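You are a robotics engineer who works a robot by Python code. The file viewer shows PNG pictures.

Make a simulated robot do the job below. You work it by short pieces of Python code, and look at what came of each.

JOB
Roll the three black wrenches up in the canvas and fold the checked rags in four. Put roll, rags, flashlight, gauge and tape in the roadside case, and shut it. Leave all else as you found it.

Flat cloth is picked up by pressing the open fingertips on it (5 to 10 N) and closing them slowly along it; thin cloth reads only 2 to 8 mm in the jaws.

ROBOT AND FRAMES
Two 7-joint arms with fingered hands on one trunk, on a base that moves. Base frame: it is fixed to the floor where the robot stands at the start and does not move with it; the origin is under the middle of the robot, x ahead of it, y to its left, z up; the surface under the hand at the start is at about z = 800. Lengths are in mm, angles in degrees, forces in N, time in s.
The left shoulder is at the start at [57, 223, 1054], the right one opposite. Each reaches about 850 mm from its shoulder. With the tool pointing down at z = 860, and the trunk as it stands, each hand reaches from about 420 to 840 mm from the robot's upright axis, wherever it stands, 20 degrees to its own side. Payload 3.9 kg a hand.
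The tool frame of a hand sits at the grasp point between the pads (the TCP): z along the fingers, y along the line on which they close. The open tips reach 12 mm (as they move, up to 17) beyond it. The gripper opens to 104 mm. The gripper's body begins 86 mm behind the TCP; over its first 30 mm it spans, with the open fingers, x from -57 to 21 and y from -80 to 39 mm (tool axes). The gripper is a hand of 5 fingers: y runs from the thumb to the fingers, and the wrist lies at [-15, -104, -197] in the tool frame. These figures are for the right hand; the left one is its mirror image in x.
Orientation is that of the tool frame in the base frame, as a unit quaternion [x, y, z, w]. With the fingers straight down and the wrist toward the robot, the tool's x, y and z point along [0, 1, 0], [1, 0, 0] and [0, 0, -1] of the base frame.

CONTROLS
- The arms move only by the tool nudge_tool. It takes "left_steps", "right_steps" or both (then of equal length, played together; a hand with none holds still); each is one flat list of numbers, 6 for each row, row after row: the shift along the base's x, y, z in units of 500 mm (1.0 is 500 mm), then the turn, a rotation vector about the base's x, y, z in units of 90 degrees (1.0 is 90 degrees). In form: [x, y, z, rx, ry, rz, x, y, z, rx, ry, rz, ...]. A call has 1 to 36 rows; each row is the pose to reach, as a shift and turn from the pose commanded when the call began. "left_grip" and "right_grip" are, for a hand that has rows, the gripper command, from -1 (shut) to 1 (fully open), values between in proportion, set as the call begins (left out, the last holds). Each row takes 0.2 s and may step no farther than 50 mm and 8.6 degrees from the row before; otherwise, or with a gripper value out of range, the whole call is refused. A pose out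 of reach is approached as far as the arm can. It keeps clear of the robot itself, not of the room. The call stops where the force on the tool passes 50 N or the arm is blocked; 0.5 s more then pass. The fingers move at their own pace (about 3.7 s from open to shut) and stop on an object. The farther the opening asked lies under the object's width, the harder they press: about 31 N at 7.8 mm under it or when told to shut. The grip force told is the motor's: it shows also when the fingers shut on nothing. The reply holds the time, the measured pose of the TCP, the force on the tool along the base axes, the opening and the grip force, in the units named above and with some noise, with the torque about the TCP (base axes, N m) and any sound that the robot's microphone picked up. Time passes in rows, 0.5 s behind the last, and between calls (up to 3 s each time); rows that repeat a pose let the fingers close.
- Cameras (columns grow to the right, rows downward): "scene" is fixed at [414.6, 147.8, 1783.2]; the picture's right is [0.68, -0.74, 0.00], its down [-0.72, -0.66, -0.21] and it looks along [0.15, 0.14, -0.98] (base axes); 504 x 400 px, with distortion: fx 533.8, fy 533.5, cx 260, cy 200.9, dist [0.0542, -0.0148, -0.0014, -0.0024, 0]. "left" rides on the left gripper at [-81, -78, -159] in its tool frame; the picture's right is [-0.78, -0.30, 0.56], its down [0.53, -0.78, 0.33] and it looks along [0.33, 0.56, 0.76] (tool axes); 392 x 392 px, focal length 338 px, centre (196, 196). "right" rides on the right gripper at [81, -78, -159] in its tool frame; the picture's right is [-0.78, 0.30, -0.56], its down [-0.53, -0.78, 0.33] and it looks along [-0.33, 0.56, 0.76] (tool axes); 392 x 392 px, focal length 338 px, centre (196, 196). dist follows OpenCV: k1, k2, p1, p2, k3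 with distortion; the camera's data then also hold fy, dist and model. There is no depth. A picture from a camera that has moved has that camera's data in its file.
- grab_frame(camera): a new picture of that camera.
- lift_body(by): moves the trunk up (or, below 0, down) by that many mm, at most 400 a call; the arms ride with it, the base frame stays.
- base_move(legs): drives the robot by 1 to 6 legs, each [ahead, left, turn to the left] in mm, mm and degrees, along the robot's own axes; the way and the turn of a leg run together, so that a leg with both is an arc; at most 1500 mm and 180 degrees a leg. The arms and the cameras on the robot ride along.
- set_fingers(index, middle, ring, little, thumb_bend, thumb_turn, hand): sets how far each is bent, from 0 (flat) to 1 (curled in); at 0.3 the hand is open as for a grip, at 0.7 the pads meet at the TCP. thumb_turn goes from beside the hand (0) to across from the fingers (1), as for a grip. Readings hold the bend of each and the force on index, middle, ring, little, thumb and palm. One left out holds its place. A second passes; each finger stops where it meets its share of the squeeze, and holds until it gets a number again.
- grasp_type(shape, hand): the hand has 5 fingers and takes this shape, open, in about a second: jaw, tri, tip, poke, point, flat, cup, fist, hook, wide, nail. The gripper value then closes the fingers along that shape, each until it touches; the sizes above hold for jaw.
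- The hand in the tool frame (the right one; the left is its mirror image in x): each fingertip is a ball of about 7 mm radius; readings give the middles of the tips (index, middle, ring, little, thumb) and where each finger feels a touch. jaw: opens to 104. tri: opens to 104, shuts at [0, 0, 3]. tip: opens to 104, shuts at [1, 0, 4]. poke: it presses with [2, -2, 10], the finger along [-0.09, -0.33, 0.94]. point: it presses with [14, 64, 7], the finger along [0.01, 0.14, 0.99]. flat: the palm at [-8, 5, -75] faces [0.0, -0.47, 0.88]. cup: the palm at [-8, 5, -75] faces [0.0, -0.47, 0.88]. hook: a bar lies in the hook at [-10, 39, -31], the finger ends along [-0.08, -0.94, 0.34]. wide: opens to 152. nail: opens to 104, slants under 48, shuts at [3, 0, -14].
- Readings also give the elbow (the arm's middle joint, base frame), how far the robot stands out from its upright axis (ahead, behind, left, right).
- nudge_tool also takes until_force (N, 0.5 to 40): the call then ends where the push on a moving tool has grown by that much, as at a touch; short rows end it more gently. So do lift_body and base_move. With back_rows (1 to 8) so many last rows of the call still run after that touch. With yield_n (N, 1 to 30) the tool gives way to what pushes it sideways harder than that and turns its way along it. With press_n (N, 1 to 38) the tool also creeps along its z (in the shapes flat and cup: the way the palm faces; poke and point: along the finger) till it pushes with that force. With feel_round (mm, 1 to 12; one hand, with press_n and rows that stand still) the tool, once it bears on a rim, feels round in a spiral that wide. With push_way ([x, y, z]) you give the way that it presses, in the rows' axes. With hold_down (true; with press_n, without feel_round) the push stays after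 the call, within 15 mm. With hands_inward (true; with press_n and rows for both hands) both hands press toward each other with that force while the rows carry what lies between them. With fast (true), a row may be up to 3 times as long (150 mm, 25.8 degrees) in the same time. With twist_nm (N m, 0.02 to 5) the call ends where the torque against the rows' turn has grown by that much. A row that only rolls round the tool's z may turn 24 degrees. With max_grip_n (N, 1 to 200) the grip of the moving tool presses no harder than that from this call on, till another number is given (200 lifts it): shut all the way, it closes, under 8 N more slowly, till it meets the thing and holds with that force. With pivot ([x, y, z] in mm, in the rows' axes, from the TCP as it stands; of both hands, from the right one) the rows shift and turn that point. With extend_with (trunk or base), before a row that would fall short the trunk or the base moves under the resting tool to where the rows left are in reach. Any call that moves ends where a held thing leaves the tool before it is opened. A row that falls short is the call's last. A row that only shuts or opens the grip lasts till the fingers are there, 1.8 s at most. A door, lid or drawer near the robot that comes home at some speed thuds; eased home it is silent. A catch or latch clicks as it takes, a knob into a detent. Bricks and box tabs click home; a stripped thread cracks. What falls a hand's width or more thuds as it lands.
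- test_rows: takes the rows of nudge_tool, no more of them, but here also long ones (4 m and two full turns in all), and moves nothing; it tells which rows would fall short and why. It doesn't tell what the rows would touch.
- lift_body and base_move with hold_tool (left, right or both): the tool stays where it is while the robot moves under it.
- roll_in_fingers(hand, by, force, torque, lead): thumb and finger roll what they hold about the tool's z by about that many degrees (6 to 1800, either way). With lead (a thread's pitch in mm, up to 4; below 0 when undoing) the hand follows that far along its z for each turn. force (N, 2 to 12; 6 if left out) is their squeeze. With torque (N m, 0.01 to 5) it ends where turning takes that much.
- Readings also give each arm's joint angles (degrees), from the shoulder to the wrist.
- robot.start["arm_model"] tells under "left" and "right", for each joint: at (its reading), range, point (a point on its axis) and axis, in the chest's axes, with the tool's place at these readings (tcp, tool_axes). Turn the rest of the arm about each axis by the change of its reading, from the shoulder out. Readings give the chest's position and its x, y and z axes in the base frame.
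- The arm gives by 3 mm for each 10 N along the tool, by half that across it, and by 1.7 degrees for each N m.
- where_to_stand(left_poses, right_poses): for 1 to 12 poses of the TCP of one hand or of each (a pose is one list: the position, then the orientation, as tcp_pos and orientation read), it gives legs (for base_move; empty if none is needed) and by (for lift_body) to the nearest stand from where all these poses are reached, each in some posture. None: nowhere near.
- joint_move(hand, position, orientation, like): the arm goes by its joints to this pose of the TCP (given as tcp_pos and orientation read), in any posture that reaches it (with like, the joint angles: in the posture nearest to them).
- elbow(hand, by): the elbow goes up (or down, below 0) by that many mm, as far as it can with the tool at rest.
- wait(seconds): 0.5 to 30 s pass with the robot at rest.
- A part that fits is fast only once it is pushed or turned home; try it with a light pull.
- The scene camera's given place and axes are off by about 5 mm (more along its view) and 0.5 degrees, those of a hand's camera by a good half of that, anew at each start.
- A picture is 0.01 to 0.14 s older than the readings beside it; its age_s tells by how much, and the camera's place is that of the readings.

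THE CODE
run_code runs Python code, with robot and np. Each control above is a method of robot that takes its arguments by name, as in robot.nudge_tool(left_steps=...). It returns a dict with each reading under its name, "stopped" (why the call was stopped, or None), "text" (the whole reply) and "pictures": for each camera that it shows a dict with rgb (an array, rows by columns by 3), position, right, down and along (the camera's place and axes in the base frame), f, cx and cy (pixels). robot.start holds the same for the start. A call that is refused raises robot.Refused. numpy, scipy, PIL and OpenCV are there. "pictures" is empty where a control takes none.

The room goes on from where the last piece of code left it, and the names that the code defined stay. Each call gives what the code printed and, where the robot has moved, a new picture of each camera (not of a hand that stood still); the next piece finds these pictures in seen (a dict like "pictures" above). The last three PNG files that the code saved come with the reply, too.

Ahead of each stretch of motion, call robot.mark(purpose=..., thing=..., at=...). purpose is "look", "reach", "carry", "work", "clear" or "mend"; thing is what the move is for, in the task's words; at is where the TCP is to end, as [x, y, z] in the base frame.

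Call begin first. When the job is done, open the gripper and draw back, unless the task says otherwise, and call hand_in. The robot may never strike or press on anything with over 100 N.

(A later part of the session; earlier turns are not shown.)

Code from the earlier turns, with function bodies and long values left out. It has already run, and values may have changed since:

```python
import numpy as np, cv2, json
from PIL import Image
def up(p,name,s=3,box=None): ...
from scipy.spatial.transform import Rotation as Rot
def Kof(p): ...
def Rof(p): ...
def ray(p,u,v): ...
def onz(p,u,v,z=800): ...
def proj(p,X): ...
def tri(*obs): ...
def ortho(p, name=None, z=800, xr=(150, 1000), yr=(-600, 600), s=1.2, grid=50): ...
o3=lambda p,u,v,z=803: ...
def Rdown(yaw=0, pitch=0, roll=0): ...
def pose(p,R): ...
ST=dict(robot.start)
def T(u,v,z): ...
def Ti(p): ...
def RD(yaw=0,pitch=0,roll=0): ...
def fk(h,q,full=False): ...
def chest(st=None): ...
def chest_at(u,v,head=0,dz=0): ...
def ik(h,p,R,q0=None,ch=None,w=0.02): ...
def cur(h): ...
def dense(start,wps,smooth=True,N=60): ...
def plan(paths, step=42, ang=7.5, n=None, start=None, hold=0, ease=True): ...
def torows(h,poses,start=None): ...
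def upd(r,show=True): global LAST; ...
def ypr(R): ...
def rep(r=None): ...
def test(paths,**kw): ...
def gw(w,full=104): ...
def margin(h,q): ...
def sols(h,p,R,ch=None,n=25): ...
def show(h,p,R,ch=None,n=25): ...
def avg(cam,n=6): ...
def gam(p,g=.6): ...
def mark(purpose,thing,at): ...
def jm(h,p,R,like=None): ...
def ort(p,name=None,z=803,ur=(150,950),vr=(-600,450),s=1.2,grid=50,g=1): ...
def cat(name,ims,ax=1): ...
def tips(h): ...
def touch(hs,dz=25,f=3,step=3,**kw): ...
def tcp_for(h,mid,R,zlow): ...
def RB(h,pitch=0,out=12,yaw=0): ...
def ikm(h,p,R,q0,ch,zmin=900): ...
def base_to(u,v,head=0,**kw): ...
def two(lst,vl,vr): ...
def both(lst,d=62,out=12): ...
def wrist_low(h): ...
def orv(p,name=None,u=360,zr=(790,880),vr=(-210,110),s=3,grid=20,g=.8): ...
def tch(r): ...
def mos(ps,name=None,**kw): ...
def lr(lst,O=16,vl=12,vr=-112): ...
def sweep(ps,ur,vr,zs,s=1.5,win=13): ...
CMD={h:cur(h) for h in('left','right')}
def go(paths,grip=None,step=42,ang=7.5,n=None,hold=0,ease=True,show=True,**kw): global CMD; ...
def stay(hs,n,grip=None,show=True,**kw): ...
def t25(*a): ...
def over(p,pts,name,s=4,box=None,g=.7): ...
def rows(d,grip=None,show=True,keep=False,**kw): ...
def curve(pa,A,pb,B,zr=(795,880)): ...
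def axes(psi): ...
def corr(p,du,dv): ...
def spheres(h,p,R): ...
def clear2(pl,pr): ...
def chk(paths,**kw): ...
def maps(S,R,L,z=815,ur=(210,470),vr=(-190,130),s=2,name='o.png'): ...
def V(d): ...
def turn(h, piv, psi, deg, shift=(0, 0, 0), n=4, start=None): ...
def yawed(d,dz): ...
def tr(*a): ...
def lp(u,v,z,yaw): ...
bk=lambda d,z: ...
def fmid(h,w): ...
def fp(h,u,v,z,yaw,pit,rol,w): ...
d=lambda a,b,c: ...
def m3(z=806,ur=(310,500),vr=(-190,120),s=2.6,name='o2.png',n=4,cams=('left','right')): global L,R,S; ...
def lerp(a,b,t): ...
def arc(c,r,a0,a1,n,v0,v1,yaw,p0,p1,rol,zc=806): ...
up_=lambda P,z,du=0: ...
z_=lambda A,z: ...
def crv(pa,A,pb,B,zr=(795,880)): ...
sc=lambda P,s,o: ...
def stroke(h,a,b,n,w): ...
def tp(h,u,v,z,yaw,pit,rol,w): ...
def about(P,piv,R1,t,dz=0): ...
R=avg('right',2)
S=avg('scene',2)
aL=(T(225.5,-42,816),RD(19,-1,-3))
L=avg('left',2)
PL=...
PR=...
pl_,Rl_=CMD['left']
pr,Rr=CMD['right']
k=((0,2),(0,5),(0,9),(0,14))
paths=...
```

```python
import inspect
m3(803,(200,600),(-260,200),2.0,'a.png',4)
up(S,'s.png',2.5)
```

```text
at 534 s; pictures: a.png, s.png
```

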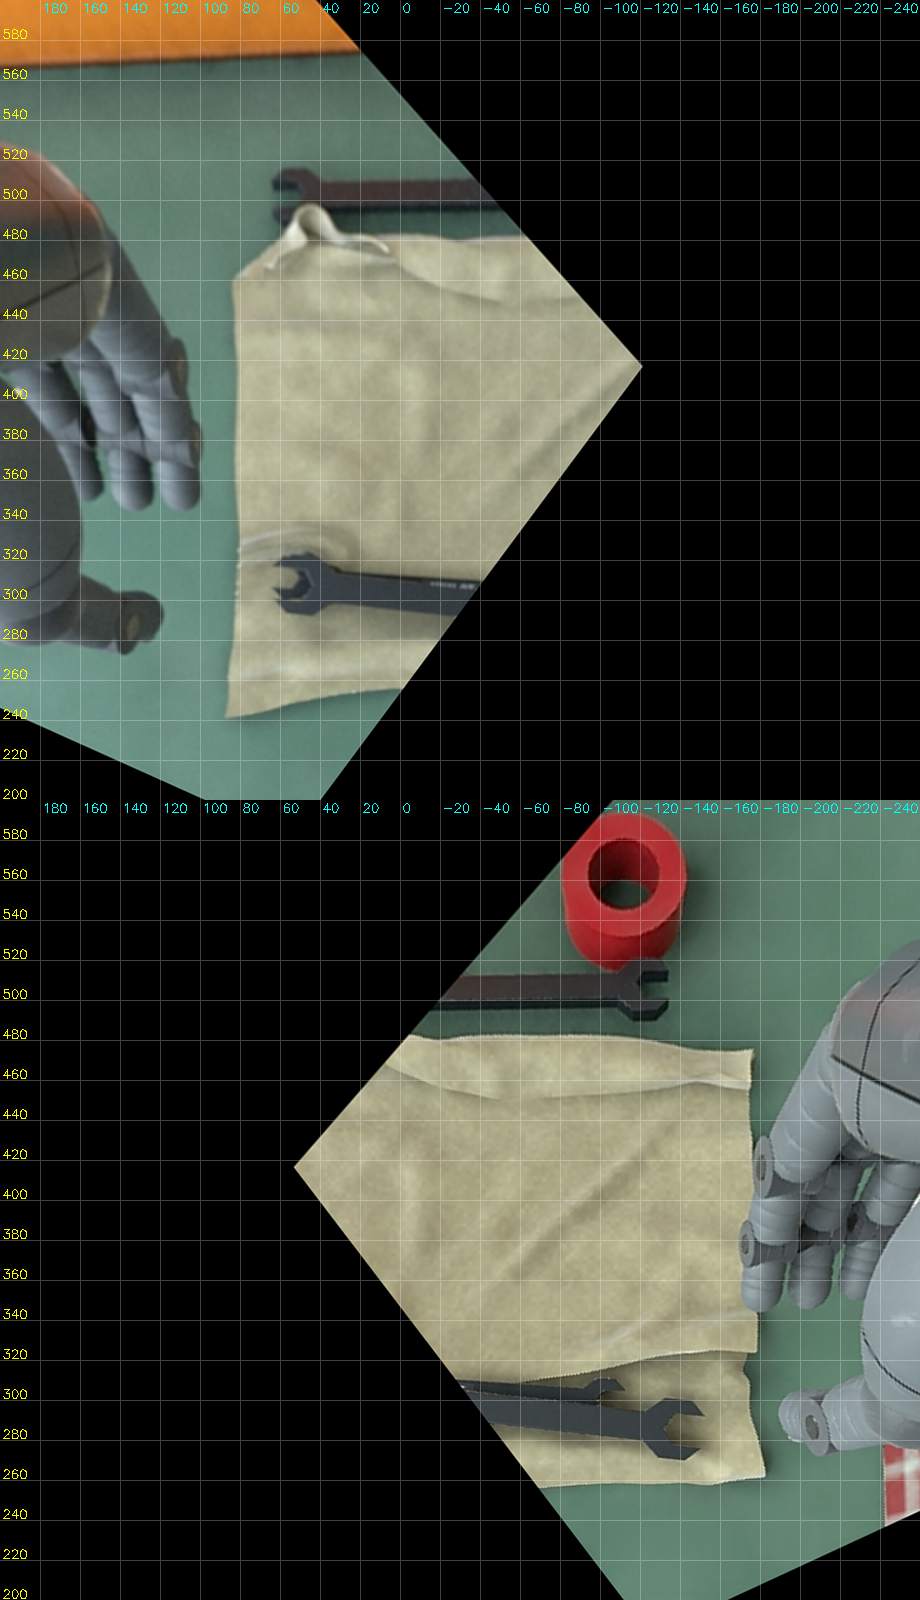

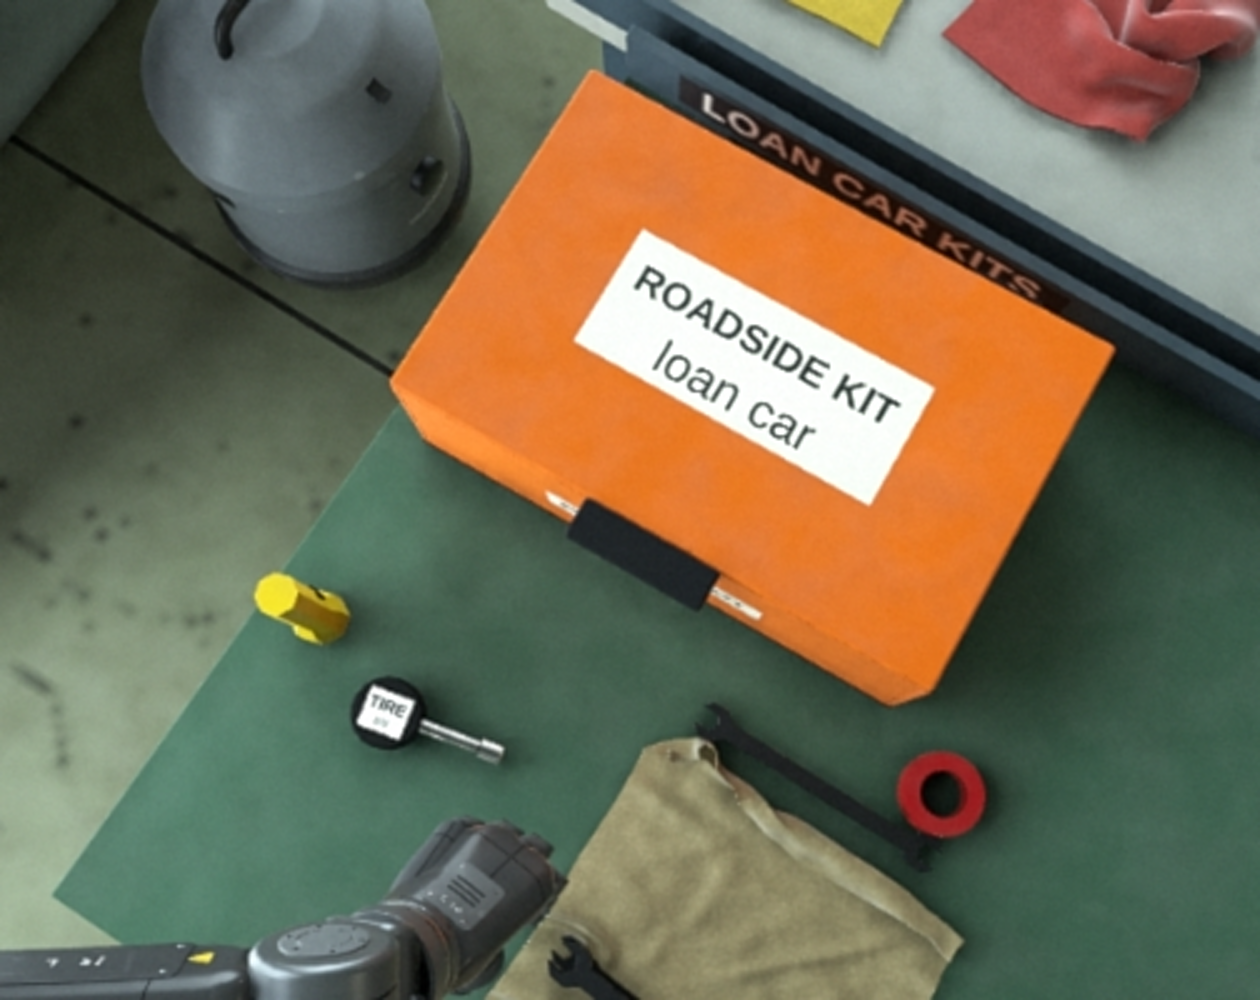

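```python
import types
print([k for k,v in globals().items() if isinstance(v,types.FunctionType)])
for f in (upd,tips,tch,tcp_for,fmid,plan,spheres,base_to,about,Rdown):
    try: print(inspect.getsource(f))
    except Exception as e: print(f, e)
cat('a.png',[ort(L,None,z=812,ur=(250,350),vr=(-170,90),s=4,g=.7,grid=10),ort(R,None,z=812,ur=(250,350),vr=(-170,90),s=4,g=.7,grid=10)],0)
cat('b.png',[ort(L,None,z=806,ur=(440,540),vr=(-170,90),s=4,g=.7,grid=10),ort(R,None,z=806,ur=(440,540),vr=(-170,90),s=4,g=.7,grid=10)],0)
cat('c.png',[up(L,'l.png',2.5) or np.array(Image.open('l.png')),up(R,'r.png',2.5) or np.array(Image.open('r.png'))],1)
print(tips('right').round(1))
```

```text
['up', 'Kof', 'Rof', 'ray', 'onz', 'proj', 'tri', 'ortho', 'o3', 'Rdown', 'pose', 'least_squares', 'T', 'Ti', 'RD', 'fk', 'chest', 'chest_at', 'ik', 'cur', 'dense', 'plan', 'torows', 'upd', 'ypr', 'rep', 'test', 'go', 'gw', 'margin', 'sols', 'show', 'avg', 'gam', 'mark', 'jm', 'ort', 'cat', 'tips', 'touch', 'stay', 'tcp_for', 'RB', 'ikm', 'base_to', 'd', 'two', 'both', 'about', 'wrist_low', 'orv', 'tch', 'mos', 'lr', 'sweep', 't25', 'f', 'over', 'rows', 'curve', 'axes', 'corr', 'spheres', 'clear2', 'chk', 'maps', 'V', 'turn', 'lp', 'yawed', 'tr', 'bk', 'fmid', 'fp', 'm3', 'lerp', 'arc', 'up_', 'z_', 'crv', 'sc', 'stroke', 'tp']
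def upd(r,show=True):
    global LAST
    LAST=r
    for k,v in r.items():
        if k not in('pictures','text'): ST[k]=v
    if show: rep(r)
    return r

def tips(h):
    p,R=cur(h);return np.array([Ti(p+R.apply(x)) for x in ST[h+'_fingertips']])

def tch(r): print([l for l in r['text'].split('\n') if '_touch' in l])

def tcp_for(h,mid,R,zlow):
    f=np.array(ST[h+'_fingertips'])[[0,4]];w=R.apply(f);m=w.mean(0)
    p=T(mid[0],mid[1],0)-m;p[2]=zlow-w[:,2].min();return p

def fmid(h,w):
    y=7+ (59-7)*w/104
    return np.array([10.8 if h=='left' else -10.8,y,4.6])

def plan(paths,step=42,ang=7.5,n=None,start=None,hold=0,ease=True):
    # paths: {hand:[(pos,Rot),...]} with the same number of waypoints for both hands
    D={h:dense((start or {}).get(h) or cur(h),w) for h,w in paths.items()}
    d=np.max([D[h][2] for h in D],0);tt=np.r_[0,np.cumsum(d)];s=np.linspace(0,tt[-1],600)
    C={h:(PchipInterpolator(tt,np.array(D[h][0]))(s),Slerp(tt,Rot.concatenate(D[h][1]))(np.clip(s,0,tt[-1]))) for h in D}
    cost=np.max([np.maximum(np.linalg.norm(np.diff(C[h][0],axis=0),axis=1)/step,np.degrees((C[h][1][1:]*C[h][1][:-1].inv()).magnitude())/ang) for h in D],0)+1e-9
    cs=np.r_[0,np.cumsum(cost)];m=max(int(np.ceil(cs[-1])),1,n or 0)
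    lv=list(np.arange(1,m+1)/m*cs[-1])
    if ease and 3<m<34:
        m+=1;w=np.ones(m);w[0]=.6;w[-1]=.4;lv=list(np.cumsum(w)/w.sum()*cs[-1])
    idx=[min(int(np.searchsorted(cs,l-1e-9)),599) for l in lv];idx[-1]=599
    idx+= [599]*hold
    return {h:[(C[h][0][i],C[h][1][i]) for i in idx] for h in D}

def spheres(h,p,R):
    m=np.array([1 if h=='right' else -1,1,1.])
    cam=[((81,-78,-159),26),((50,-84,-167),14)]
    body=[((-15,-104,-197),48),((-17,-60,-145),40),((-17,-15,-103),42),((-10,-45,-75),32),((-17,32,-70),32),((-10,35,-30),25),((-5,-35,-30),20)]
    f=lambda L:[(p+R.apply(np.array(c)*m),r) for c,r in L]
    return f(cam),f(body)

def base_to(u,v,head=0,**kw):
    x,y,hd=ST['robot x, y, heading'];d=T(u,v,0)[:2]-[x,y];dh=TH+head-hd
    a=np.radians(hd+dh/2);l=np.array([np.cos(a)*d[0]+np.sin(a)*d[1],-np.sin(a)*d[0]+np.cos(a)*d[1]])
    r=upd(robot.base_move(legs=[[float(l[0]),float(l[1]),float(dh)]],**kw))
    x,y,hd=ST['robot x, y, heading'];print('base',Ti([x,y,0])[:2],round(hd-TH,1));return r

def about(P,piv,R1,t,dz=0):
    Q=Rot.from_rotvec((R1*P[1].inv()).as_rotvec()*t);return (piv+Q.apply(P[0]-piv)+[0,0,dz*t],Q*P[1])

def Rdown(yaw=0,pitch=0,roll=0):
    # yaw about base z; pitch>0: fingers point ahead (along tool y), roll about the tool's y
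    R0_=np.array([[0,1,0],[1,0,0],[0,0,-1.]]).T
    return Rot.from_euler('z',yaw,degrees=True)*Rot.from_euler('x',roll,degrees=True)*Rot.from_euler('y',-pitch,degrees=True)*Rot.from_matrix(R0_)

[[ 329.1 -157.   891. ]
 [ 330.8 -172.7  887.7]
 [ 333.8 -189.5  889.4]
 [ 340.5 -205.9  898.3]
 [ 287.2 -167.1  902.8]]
at 534 s; pictures: l.png, r.png, c.png
```

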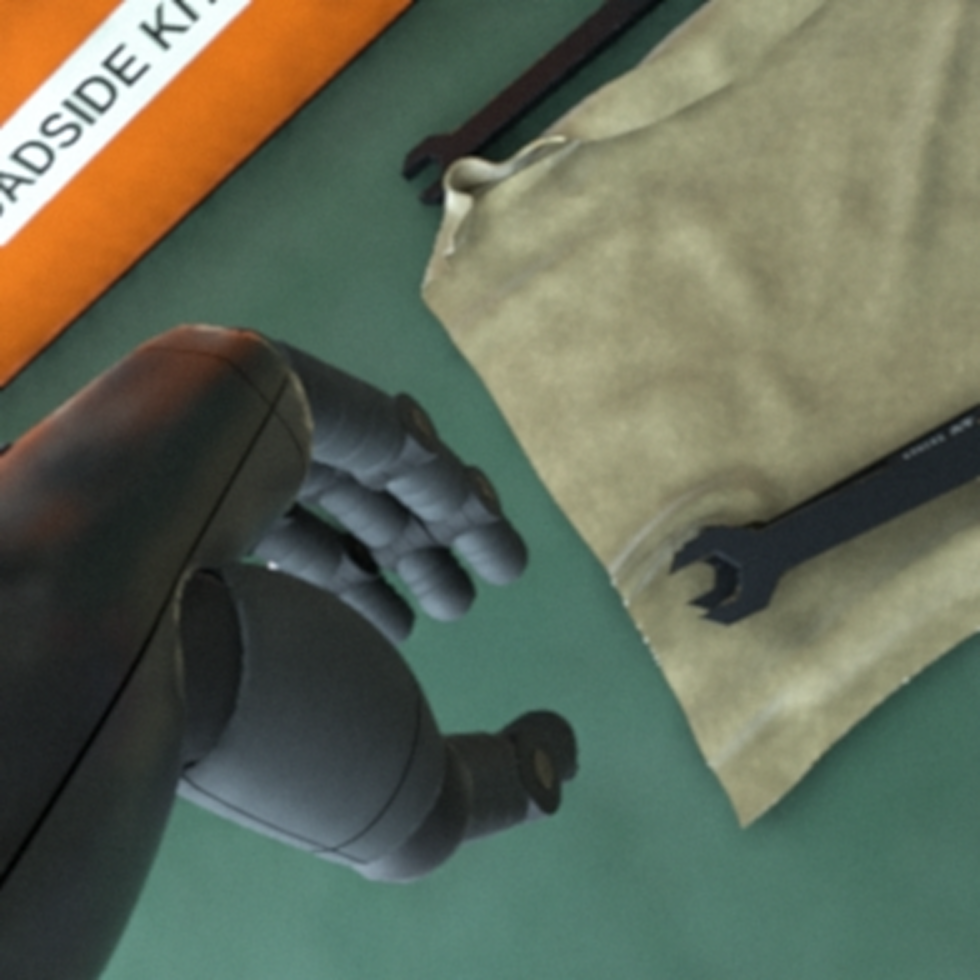

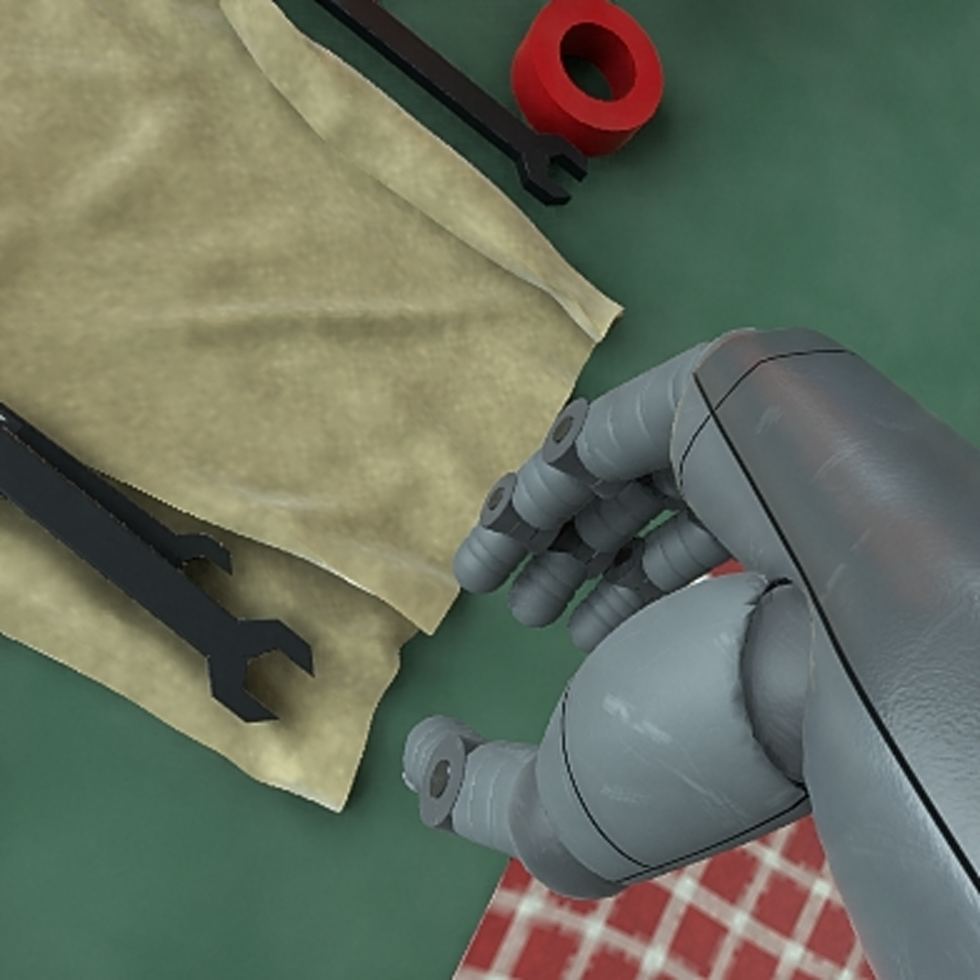

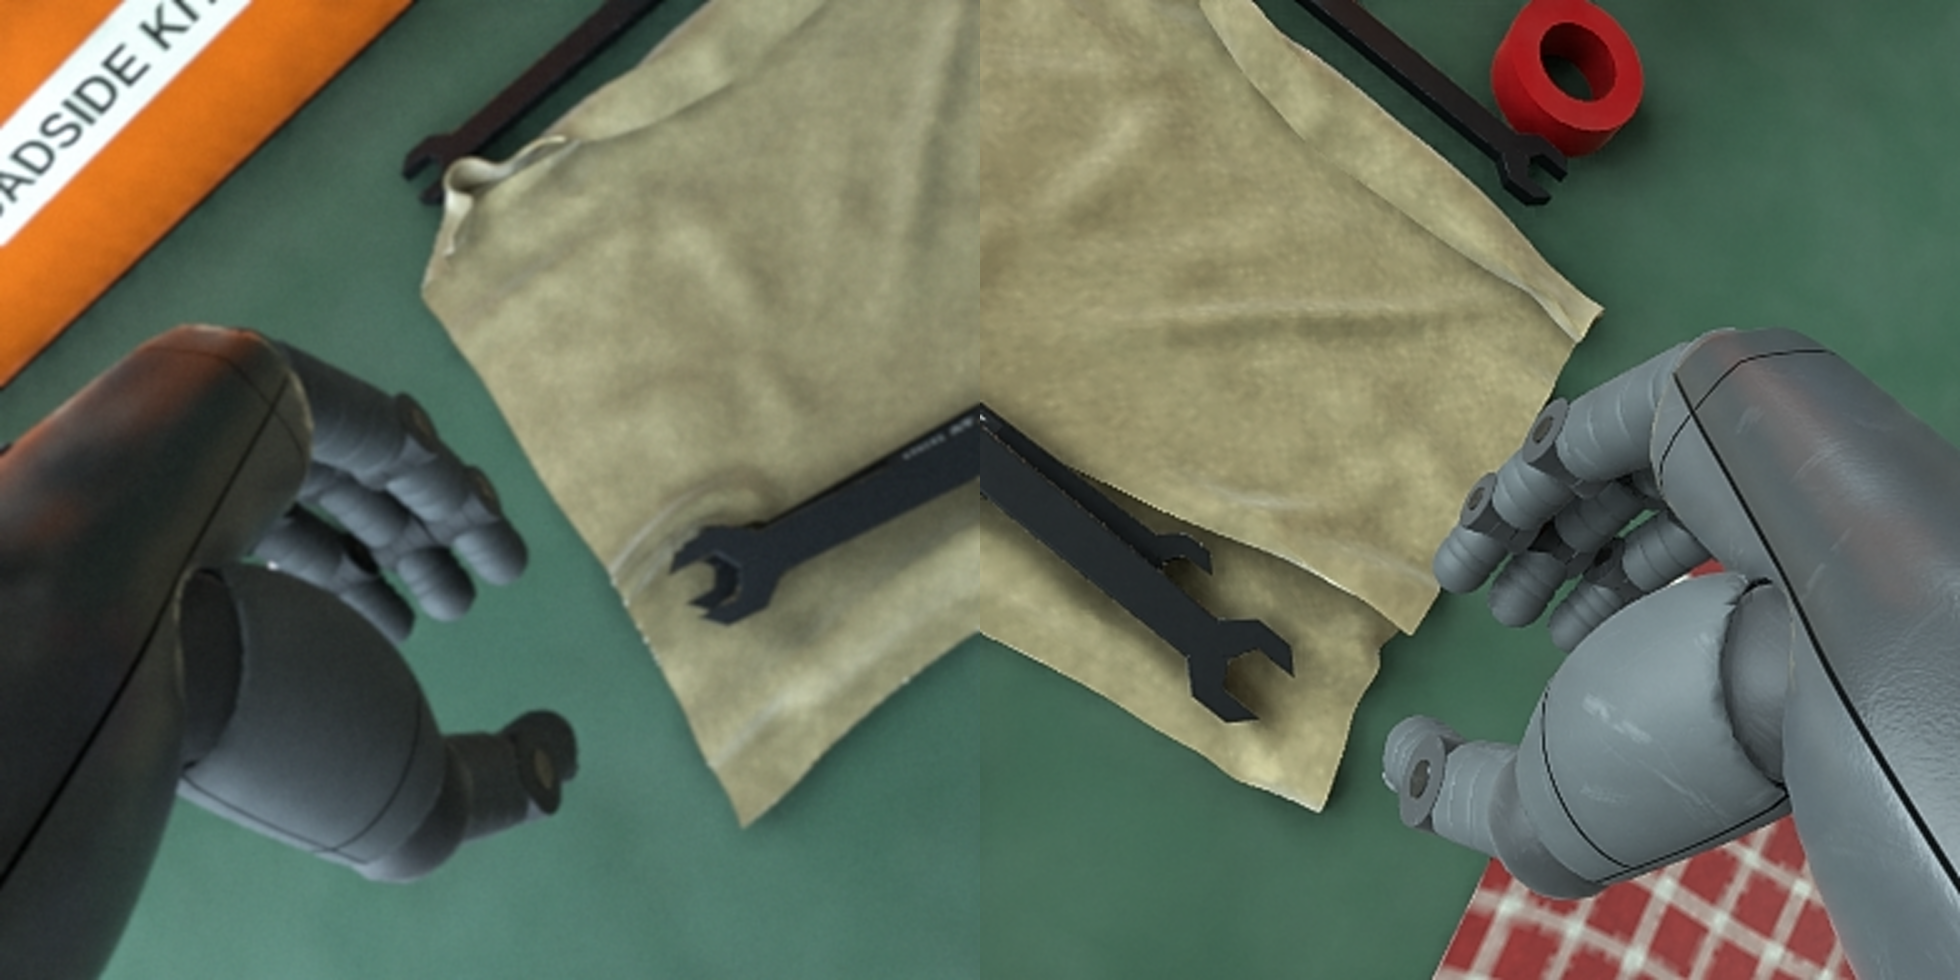

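View /a.png

```text
The path /a.png does not exist. Please provide a valid path.
```

```python
cat('a.png',[ort(L,None,z=813,ur=(250,350),vr=(-170,90),s=4,g=.7,grid=10),ort(R,None,z=813,ur=(250,350),vr=(-170,90),s=4,g=.7,grid=10)],0)
cat('b.png',[ort(L,None,z=806,ur=(440,540),vr=(-170,90),s=4,g=.7,grid=10),ort(R,None,z=806,ur=(440,540),vr=(-170,90),s=4,g=.7,grid=10)],0)
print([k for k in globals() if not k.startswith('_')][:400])
```

```text
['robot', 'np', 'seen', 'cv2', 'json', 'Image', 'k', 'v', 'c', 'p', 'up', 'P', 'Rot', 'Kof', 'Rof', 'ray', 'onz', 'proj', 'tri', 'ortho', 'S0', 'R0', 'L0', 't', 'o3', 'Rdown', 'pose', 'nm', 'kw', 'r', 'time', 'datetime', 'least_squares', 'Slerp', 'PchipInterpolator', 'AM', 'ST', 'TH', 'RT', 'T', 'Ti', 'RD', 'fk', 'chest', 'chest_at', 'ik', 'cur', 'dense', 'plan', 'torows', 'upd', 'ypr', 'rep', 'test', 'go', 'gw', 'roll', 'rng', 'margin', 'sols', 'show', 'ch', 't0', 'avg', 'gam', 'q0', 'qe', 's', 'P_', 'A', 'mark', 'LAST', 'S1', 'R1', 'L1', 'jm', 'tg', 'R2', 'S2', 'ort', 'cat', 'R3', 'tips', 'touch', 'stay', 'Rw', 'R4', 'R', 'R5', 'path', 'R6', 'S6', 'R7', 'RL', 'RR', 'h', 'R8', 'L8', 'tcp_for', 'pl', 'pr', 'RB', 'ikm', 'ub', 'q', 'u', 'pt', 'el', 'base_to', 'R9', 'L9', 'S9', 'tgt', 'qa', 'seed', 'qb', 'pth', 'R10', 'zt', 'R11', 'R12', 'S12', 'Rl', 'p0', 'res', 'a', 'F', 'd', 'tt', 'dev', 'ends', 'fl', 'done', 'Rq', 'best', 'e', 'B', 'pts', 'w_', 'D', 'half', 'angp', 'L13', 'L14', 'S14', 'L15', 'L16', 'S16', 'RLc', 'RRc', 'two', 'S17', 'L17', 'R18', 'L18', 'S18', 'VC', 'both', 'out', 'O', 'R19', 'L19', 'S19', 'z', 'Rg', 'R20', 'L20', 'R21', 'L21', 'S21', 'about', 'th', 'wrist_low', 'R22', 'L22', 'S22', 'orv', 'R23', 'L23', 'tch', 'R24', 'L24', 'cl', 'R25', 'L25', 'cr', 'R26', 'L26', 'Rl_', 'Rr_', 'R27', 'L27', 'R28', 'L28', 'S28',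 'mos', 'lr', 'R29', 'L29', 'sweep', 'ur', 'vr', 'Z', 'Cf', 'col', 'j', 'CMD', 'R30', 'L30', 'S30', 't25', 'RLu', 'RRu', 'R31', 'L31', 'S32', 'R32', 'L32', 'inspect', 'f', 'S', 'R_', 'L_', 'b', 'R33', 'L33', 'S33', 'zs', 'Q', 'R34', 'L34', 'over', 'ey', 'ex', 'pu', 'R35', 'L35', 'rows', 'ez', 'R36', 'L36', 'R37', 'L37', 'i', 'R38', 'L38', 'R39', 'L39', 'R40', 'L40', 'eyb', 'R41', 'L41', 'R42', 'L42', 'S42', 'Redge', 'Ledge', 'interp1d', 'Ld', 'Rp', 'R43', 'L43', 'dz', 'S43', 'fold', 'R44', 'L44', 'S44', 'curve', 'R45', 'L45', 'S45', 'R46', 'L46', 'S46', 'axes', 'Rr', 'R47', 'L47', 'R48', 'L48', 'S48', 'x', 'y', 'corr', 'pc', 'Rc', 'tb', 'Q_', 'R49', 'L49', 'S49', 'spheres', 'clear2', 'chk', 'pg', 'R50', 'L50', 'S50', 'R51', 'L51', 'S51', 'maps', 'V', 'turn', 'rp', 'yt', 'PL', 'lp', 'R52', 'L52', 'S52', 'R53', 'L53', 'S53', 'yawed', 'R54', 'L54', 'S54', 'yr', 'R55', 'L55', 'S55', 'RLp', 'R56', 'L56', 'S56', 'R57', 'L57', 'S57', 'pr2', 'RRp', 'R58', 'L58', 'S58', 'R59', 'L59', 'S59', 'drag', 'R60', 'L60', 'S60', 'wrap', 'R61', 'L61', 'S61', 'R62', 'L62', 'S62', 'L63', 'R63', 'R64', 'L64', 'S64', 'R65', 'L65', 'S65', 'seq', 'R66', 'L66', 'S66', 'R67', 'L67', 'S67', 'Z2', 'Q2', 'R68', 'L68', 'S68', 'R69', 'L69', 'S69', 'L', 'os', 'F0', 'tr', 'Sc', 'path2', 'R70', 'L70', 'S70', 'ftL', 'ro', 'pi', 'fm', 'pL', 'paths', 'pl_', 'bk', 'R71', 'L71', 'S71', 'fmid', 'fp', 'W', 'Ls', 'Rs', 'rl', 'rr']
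at 534 s; pictures: a.png, b.png
```

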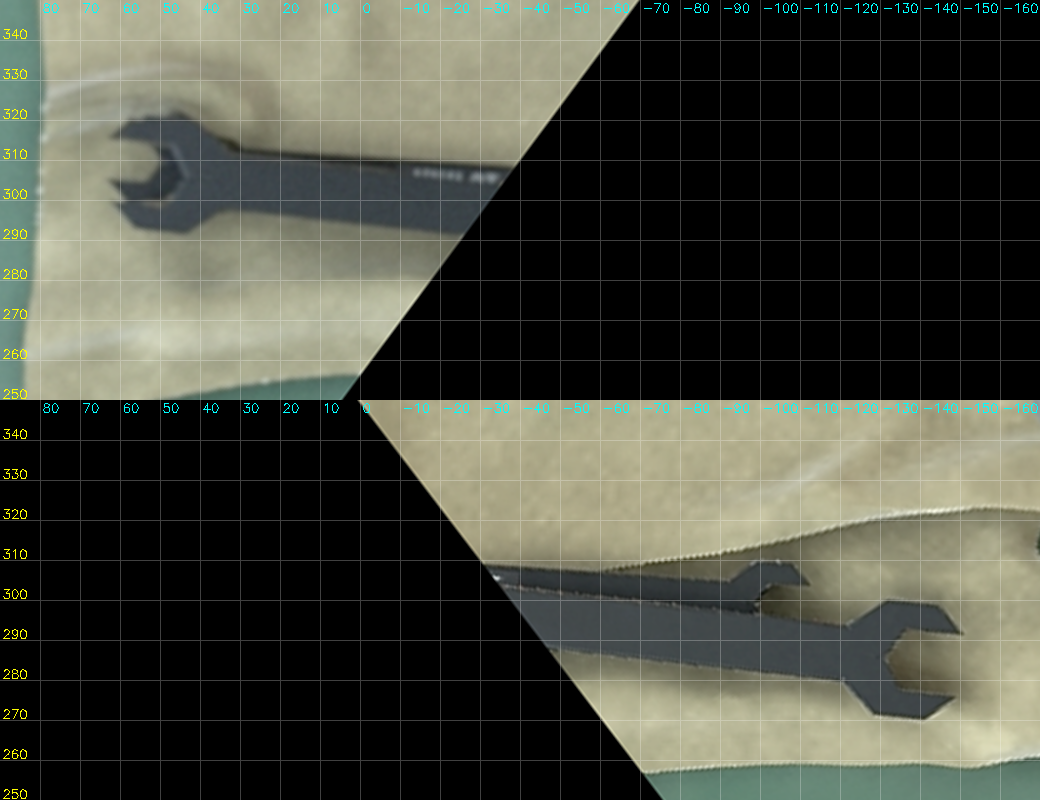

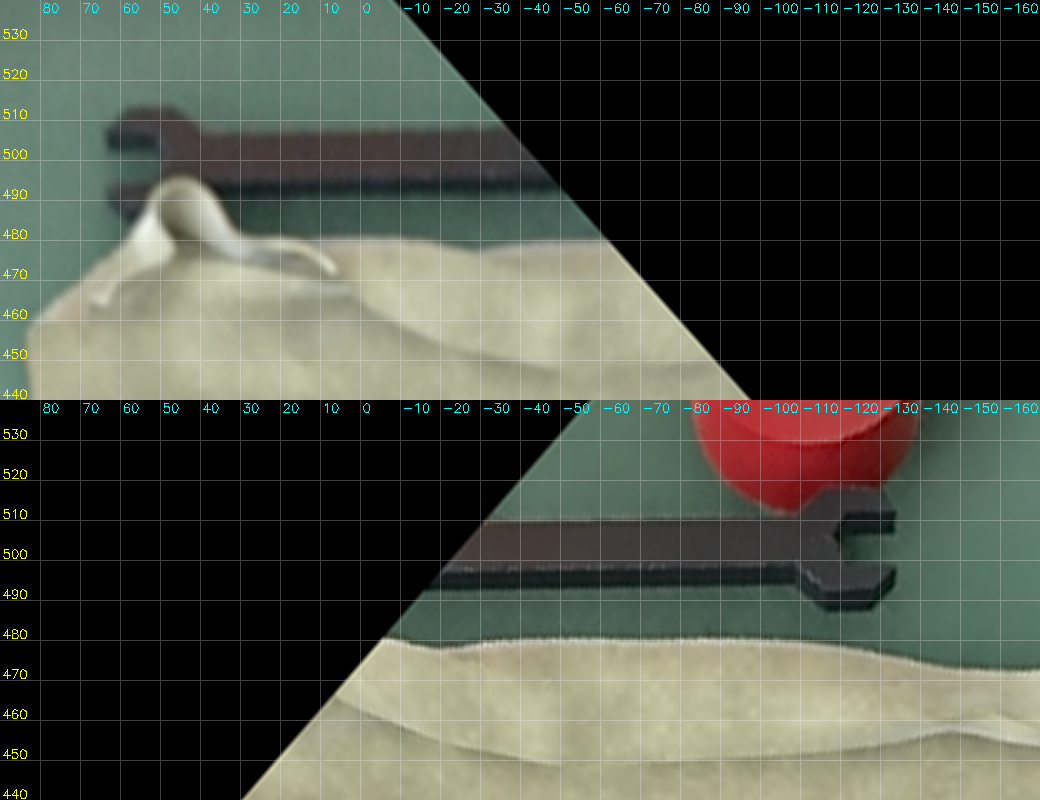

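```python
print(np.round(ST['right_fingertips'],1))
Rw=RD(-6,0,0)
pR=tcp_for('right',(297,-47),Rw,828)
paths={'left':[(T(305,140,915),RD(-4,-12,-7)),(T(300,165,920),RD(-4,-10,-7))],'right':[(T(300,-70,880),RD(-4,-4,2)),(pR,Rw)]}
chk(paths)
mark('reach','big black wrench',pR)
r=go(paths,grip={'right':gw(34)})
R=avg('right',4);S=avg('scene',3)
print(tips('right').round(1))
up(R,'r.png',2.5)
ort(R,'a.png',z=813,ur=(250,350),vr=(-170,60),s=4,g=.7,grid=10);
```

```text
[[  5.8  21.2   3.4]
 [-10.3  22.1   4.5]
 [-26.9  22.9   0.4]
 [-42.5  25.2 -11.6]
 [  0.2 -23.1   2.9]]
cam/body clearance [(76, 215), (49, 193), (38, 178), (63, 177), (78, 175)]
5 rows: every row is in reach
t 536.6 stopped: None
  L uvz [300.3 165.5 920. ] ypr [ -4.5 -10.1  -7.1] F [-0.3, 0.9, 0.2] w 32.3 g 0.1 ff [0.0, 0.0, 0.1, 0.0, 0.0, 0.0]
  R uvz [298.3 -49.3 831.7] ypr [-5.8 -0.  -0.2] F [0.0, 0.0, 0.2] w 34.4 g 0.1 ff [0.1, 0.0, 0.1, 0.0, 0.1, 0.0]
   ["left joints allow a turn about the tool's z of: [140.0, -150.0]", "right joints allow a turn about the tool's z of: [120.0, -230.0]"]
[[322.4 -46.  827.5]
 [321.4 -62.7 828. ]
 [319.1 -79.  832. ]
 [319.7 -94.1 843.1]
 [273.2 -46.8 828.6]]
at 537 s; pictures: scene, right, left, r.png, a.png
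```

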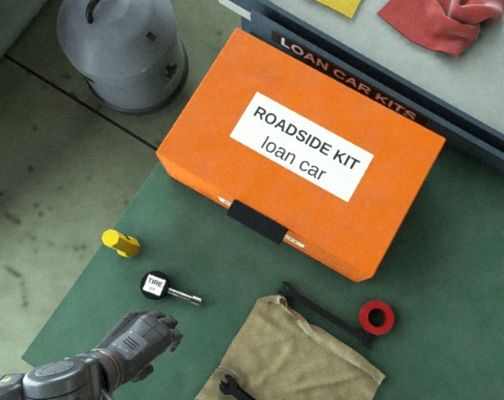

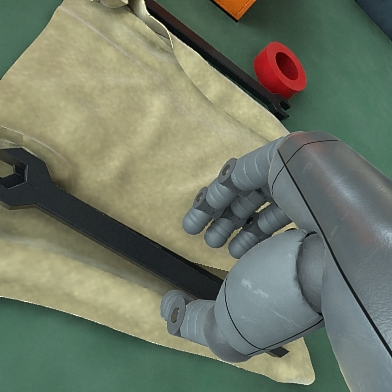

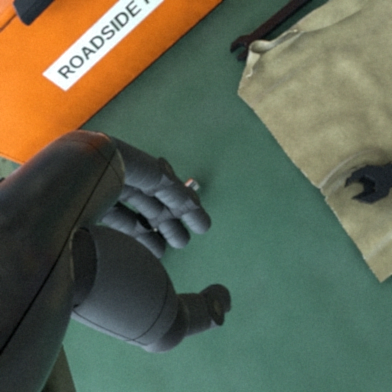

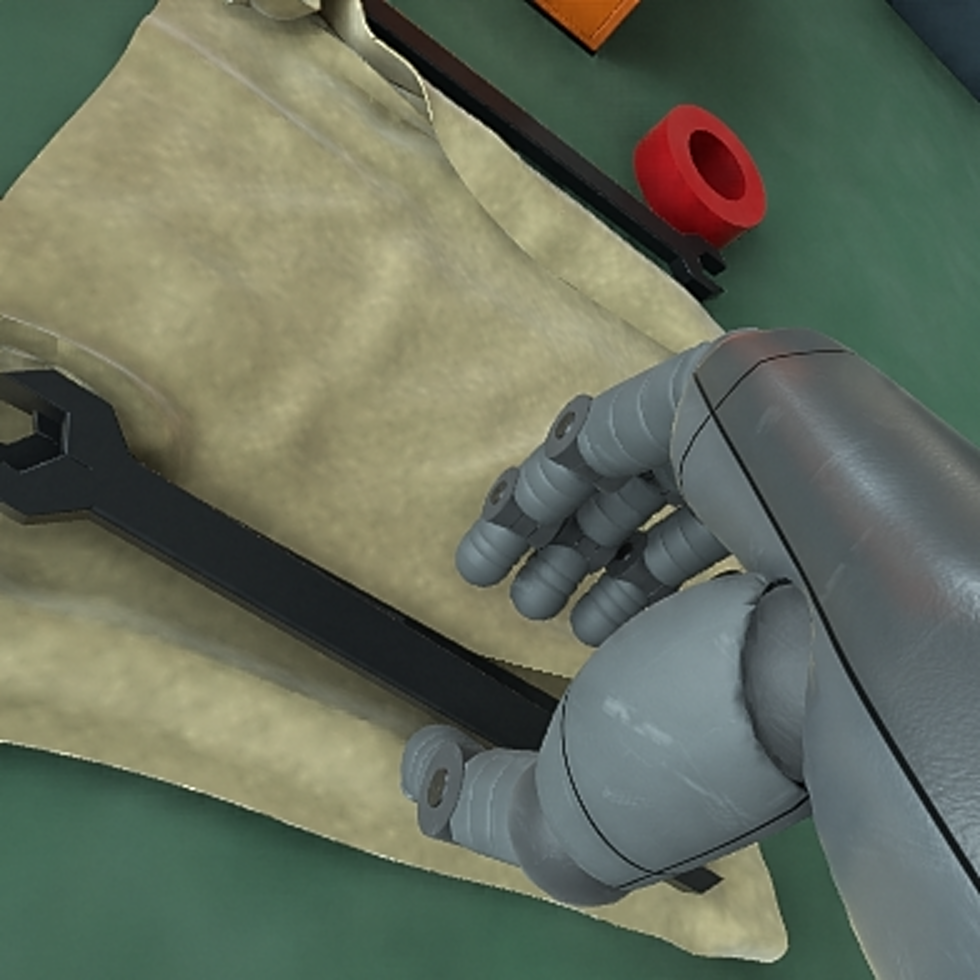

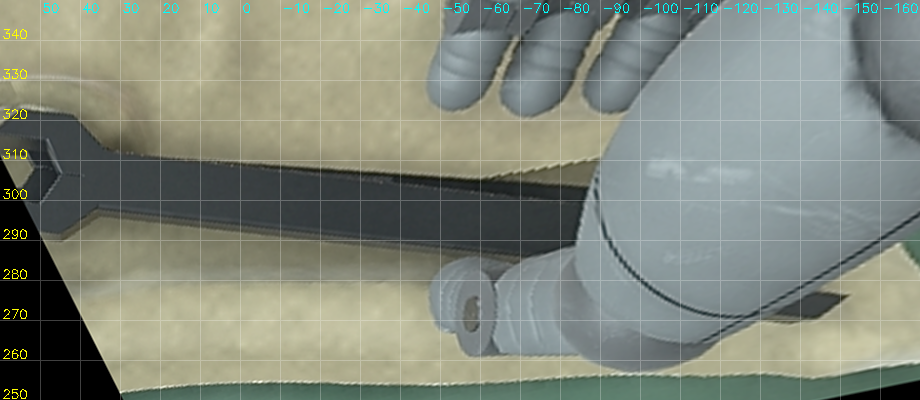

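```python
pG=tcp_for('right',(297,-45),Rw,813)
mark('reach','big black wrench',pG)
r=go({'right':[(pG,Rw)]},n=2)
r=stay('right',5,-1,max_grip_n=14);tch(r)
print(tips('right').round(1))
mark('carry','big black wrench',T(403,-46,813))
r=go({'right':[(pG+[0,0,22],Rw)]},step=9,hold=2)
R=avg('right',4);S=avg('scene',3)
up(R,'r.png',2.5)
ort(R,'a.png',z=835,ur=(250,350),vr=(-170,70),s=4,g=.7,grid=10);
```

```text
t 537.4 stopped: None
  L uvz [300.4 165.4 919.9] ypr [ -4.5 -10.1  -7.1] F [-0.5, 1.0, 0.0] w 32.3 g 0.0 ff [0.0, 0.1, 0.0, 0.1, 0.1, 0.0]
  R uvz [297.5 -48.3 816.8] ypr [-5.8 -0.  -0.2] F [0.0, 0.0, 0.3] w 34.4 g 0.1 ff [0.0, 0.0, 0.0, 0.1, 0.1, 0.0]
   ["right joints allow a turn about the tool's z of: [100.0, -230.0]"]
t 539.8 stopped: None
  L uvz [300.3 165.4 920. ] ypr [ -4.5 -10.1  -7.1] F [-0.4, 0.9, 0.0] w 32.3 g 0.0 ff [0.0, 0.0, 0.0, 0.0, 0.1, 0.1]
  R uvz [297.2 -48.6 817.2] ypr [-5.8  0.1 -0.1] F [0.8, 0.2, 2.6] w 10.5 g 13.7 ff [8.2, 3.6, 1.8, 0.0, 12.4, 0.0]
   ["right joints allow a turn about the tool's z of: [100.0, -230.0]"]
['right_touch: [[7.1, 6.9, 4.3], [-12.8, 7.1, 4.8], [-26.3, 3.4, 2.0], -, [-0.5, -8.9, 1.4]]']
[[309.8 -43.5 812.7]
 [306.7 -60.5 814.4]
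 [303.3 -77.1 817.1]
 [300.4 -91.9 829.7]
 [283.9 -46.  814.8]]
t 541.1 stopped: None
  L uvz [300.5 165.4 919.9] ypr [ -4.5 -10.1  -7.1] F [-0.3, 0.6, 0.0] w 32.3 g 0.1 ff [0.0, 0.0, 0.1, 0.0, 0.1, 0.0]
  R uvz [297.7 -47.9 838.7] ypr [-6.3 -0.1 -0.2] F [0.0, 0.0, -1.8] w 9.9 g 14.3 ff [7.9, 2.9, 1.6, 0.1, 12.5, 0.0]
   ["right joints allow a turn about the tool's z of: [120.0, -230.0]"]
at 541 s; pictures: scene, right, r.png, a.png
```

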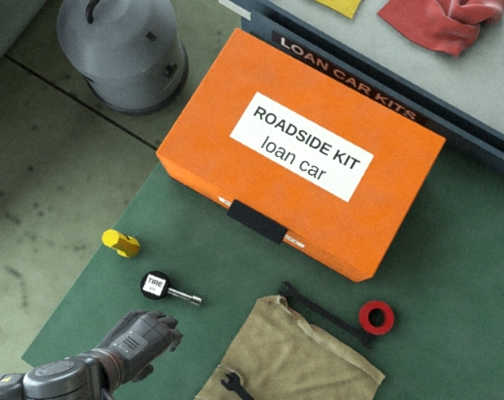

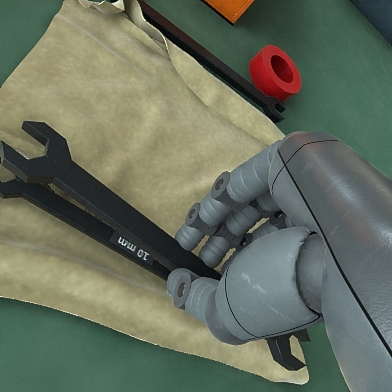

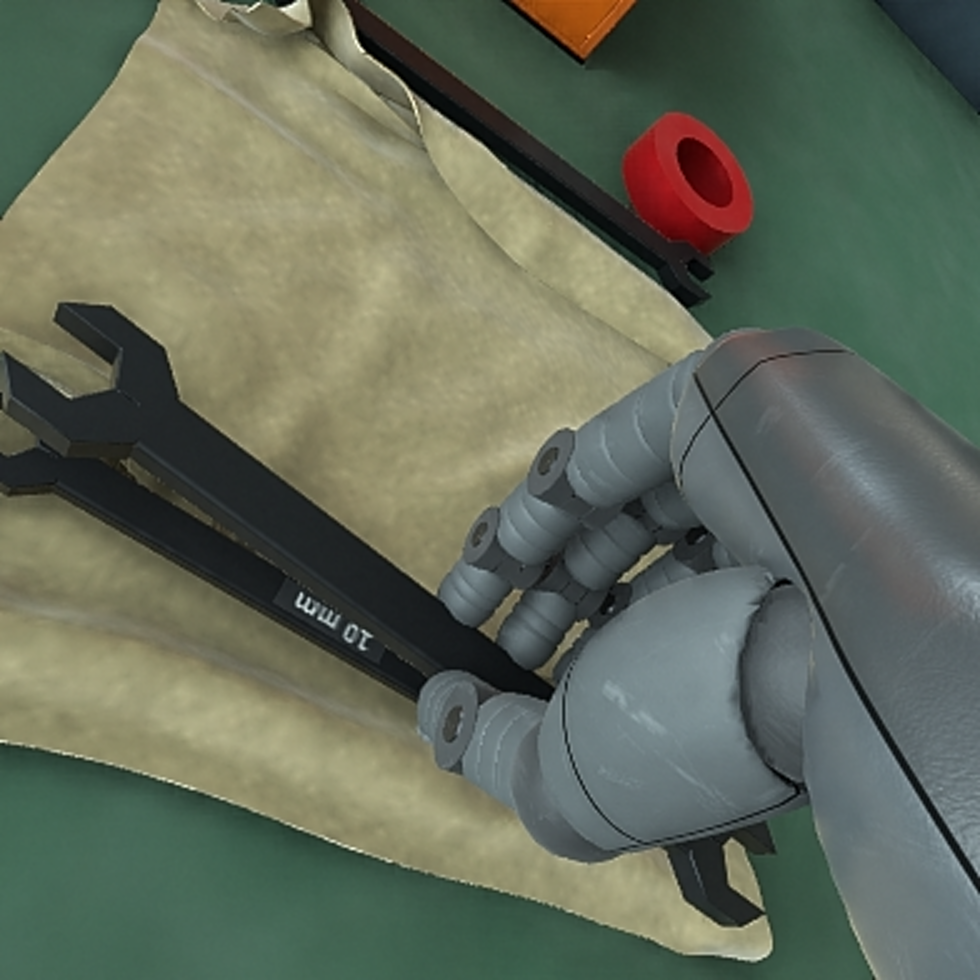

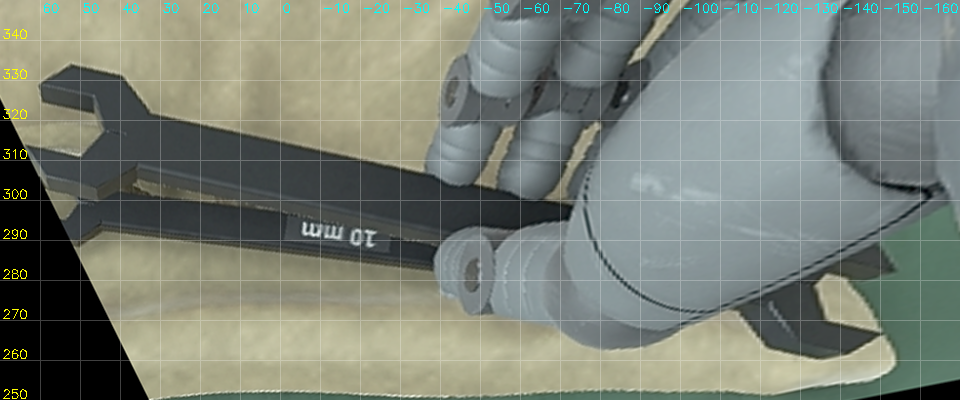

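```python
def carry_pose(h,c_now,yaw_now,c_to,yaw_to,z):
    p,R_=cur(h);Q=Rot.from_euler('z',yaw_to-yaw_now,degrees=True)
    a=T(*c_now,p[2]);b=T(*c_to,z)
    return (b+Q.apply(p-a),Q*R_)
P1=carry_pose('right',(297.5,-44.5),-12.2,(394,-47.5),0,812.5)
mark('carry','big black wrench',P1[0])
paths={'right':[(P1[0]+d(-12,0,22),P1[1]),P1]}
chk(paths)
r=go(paths,step=28)
print(tips('right').round(1))
R=avg('right',4);S=avg('scene',3)
up(R,'r.png',2.5)
ort(R,'a.png',z=809,ur=(340,540),vr=(-190,100),s=3.5,g=.7,grid=10);
```

```text
cam/body clearance [(75, 173), (89, 177), (108, 181)]
3 rows: every row is in reach
t 542.5 stopped: None
  L uvz [300.3 165.5 920.1] ypr [ -4.5 -10.1  -7.1] F [-0.2, 0.8, 0.0] w 32.3 g 0.0 ff [0.1, 0.2, 0.1, 0.1, 0.0, 0.0]
  R uvz [395.  -50.5 812.7] ypr [ 6.  -0.4  0.1] F [-0.2, 0.2, -1.5] w 9.9 g 14.4 ff [7.9, 2.8, 1.6, 0.0, 12.5, 0.1]
   ["right joints allow a turn about the tool's z of: [90.0, -110.0]"]
[[406.2 -42.2 808.5]
 [407.3 -61.9 809.9]
 [406.9 -77.2 812.4]
 [407.1 -92.2 824.9]
 [381.4 -50.7 810.4]]
at 543 s; pictures: scene, right, r.png, a.png
```

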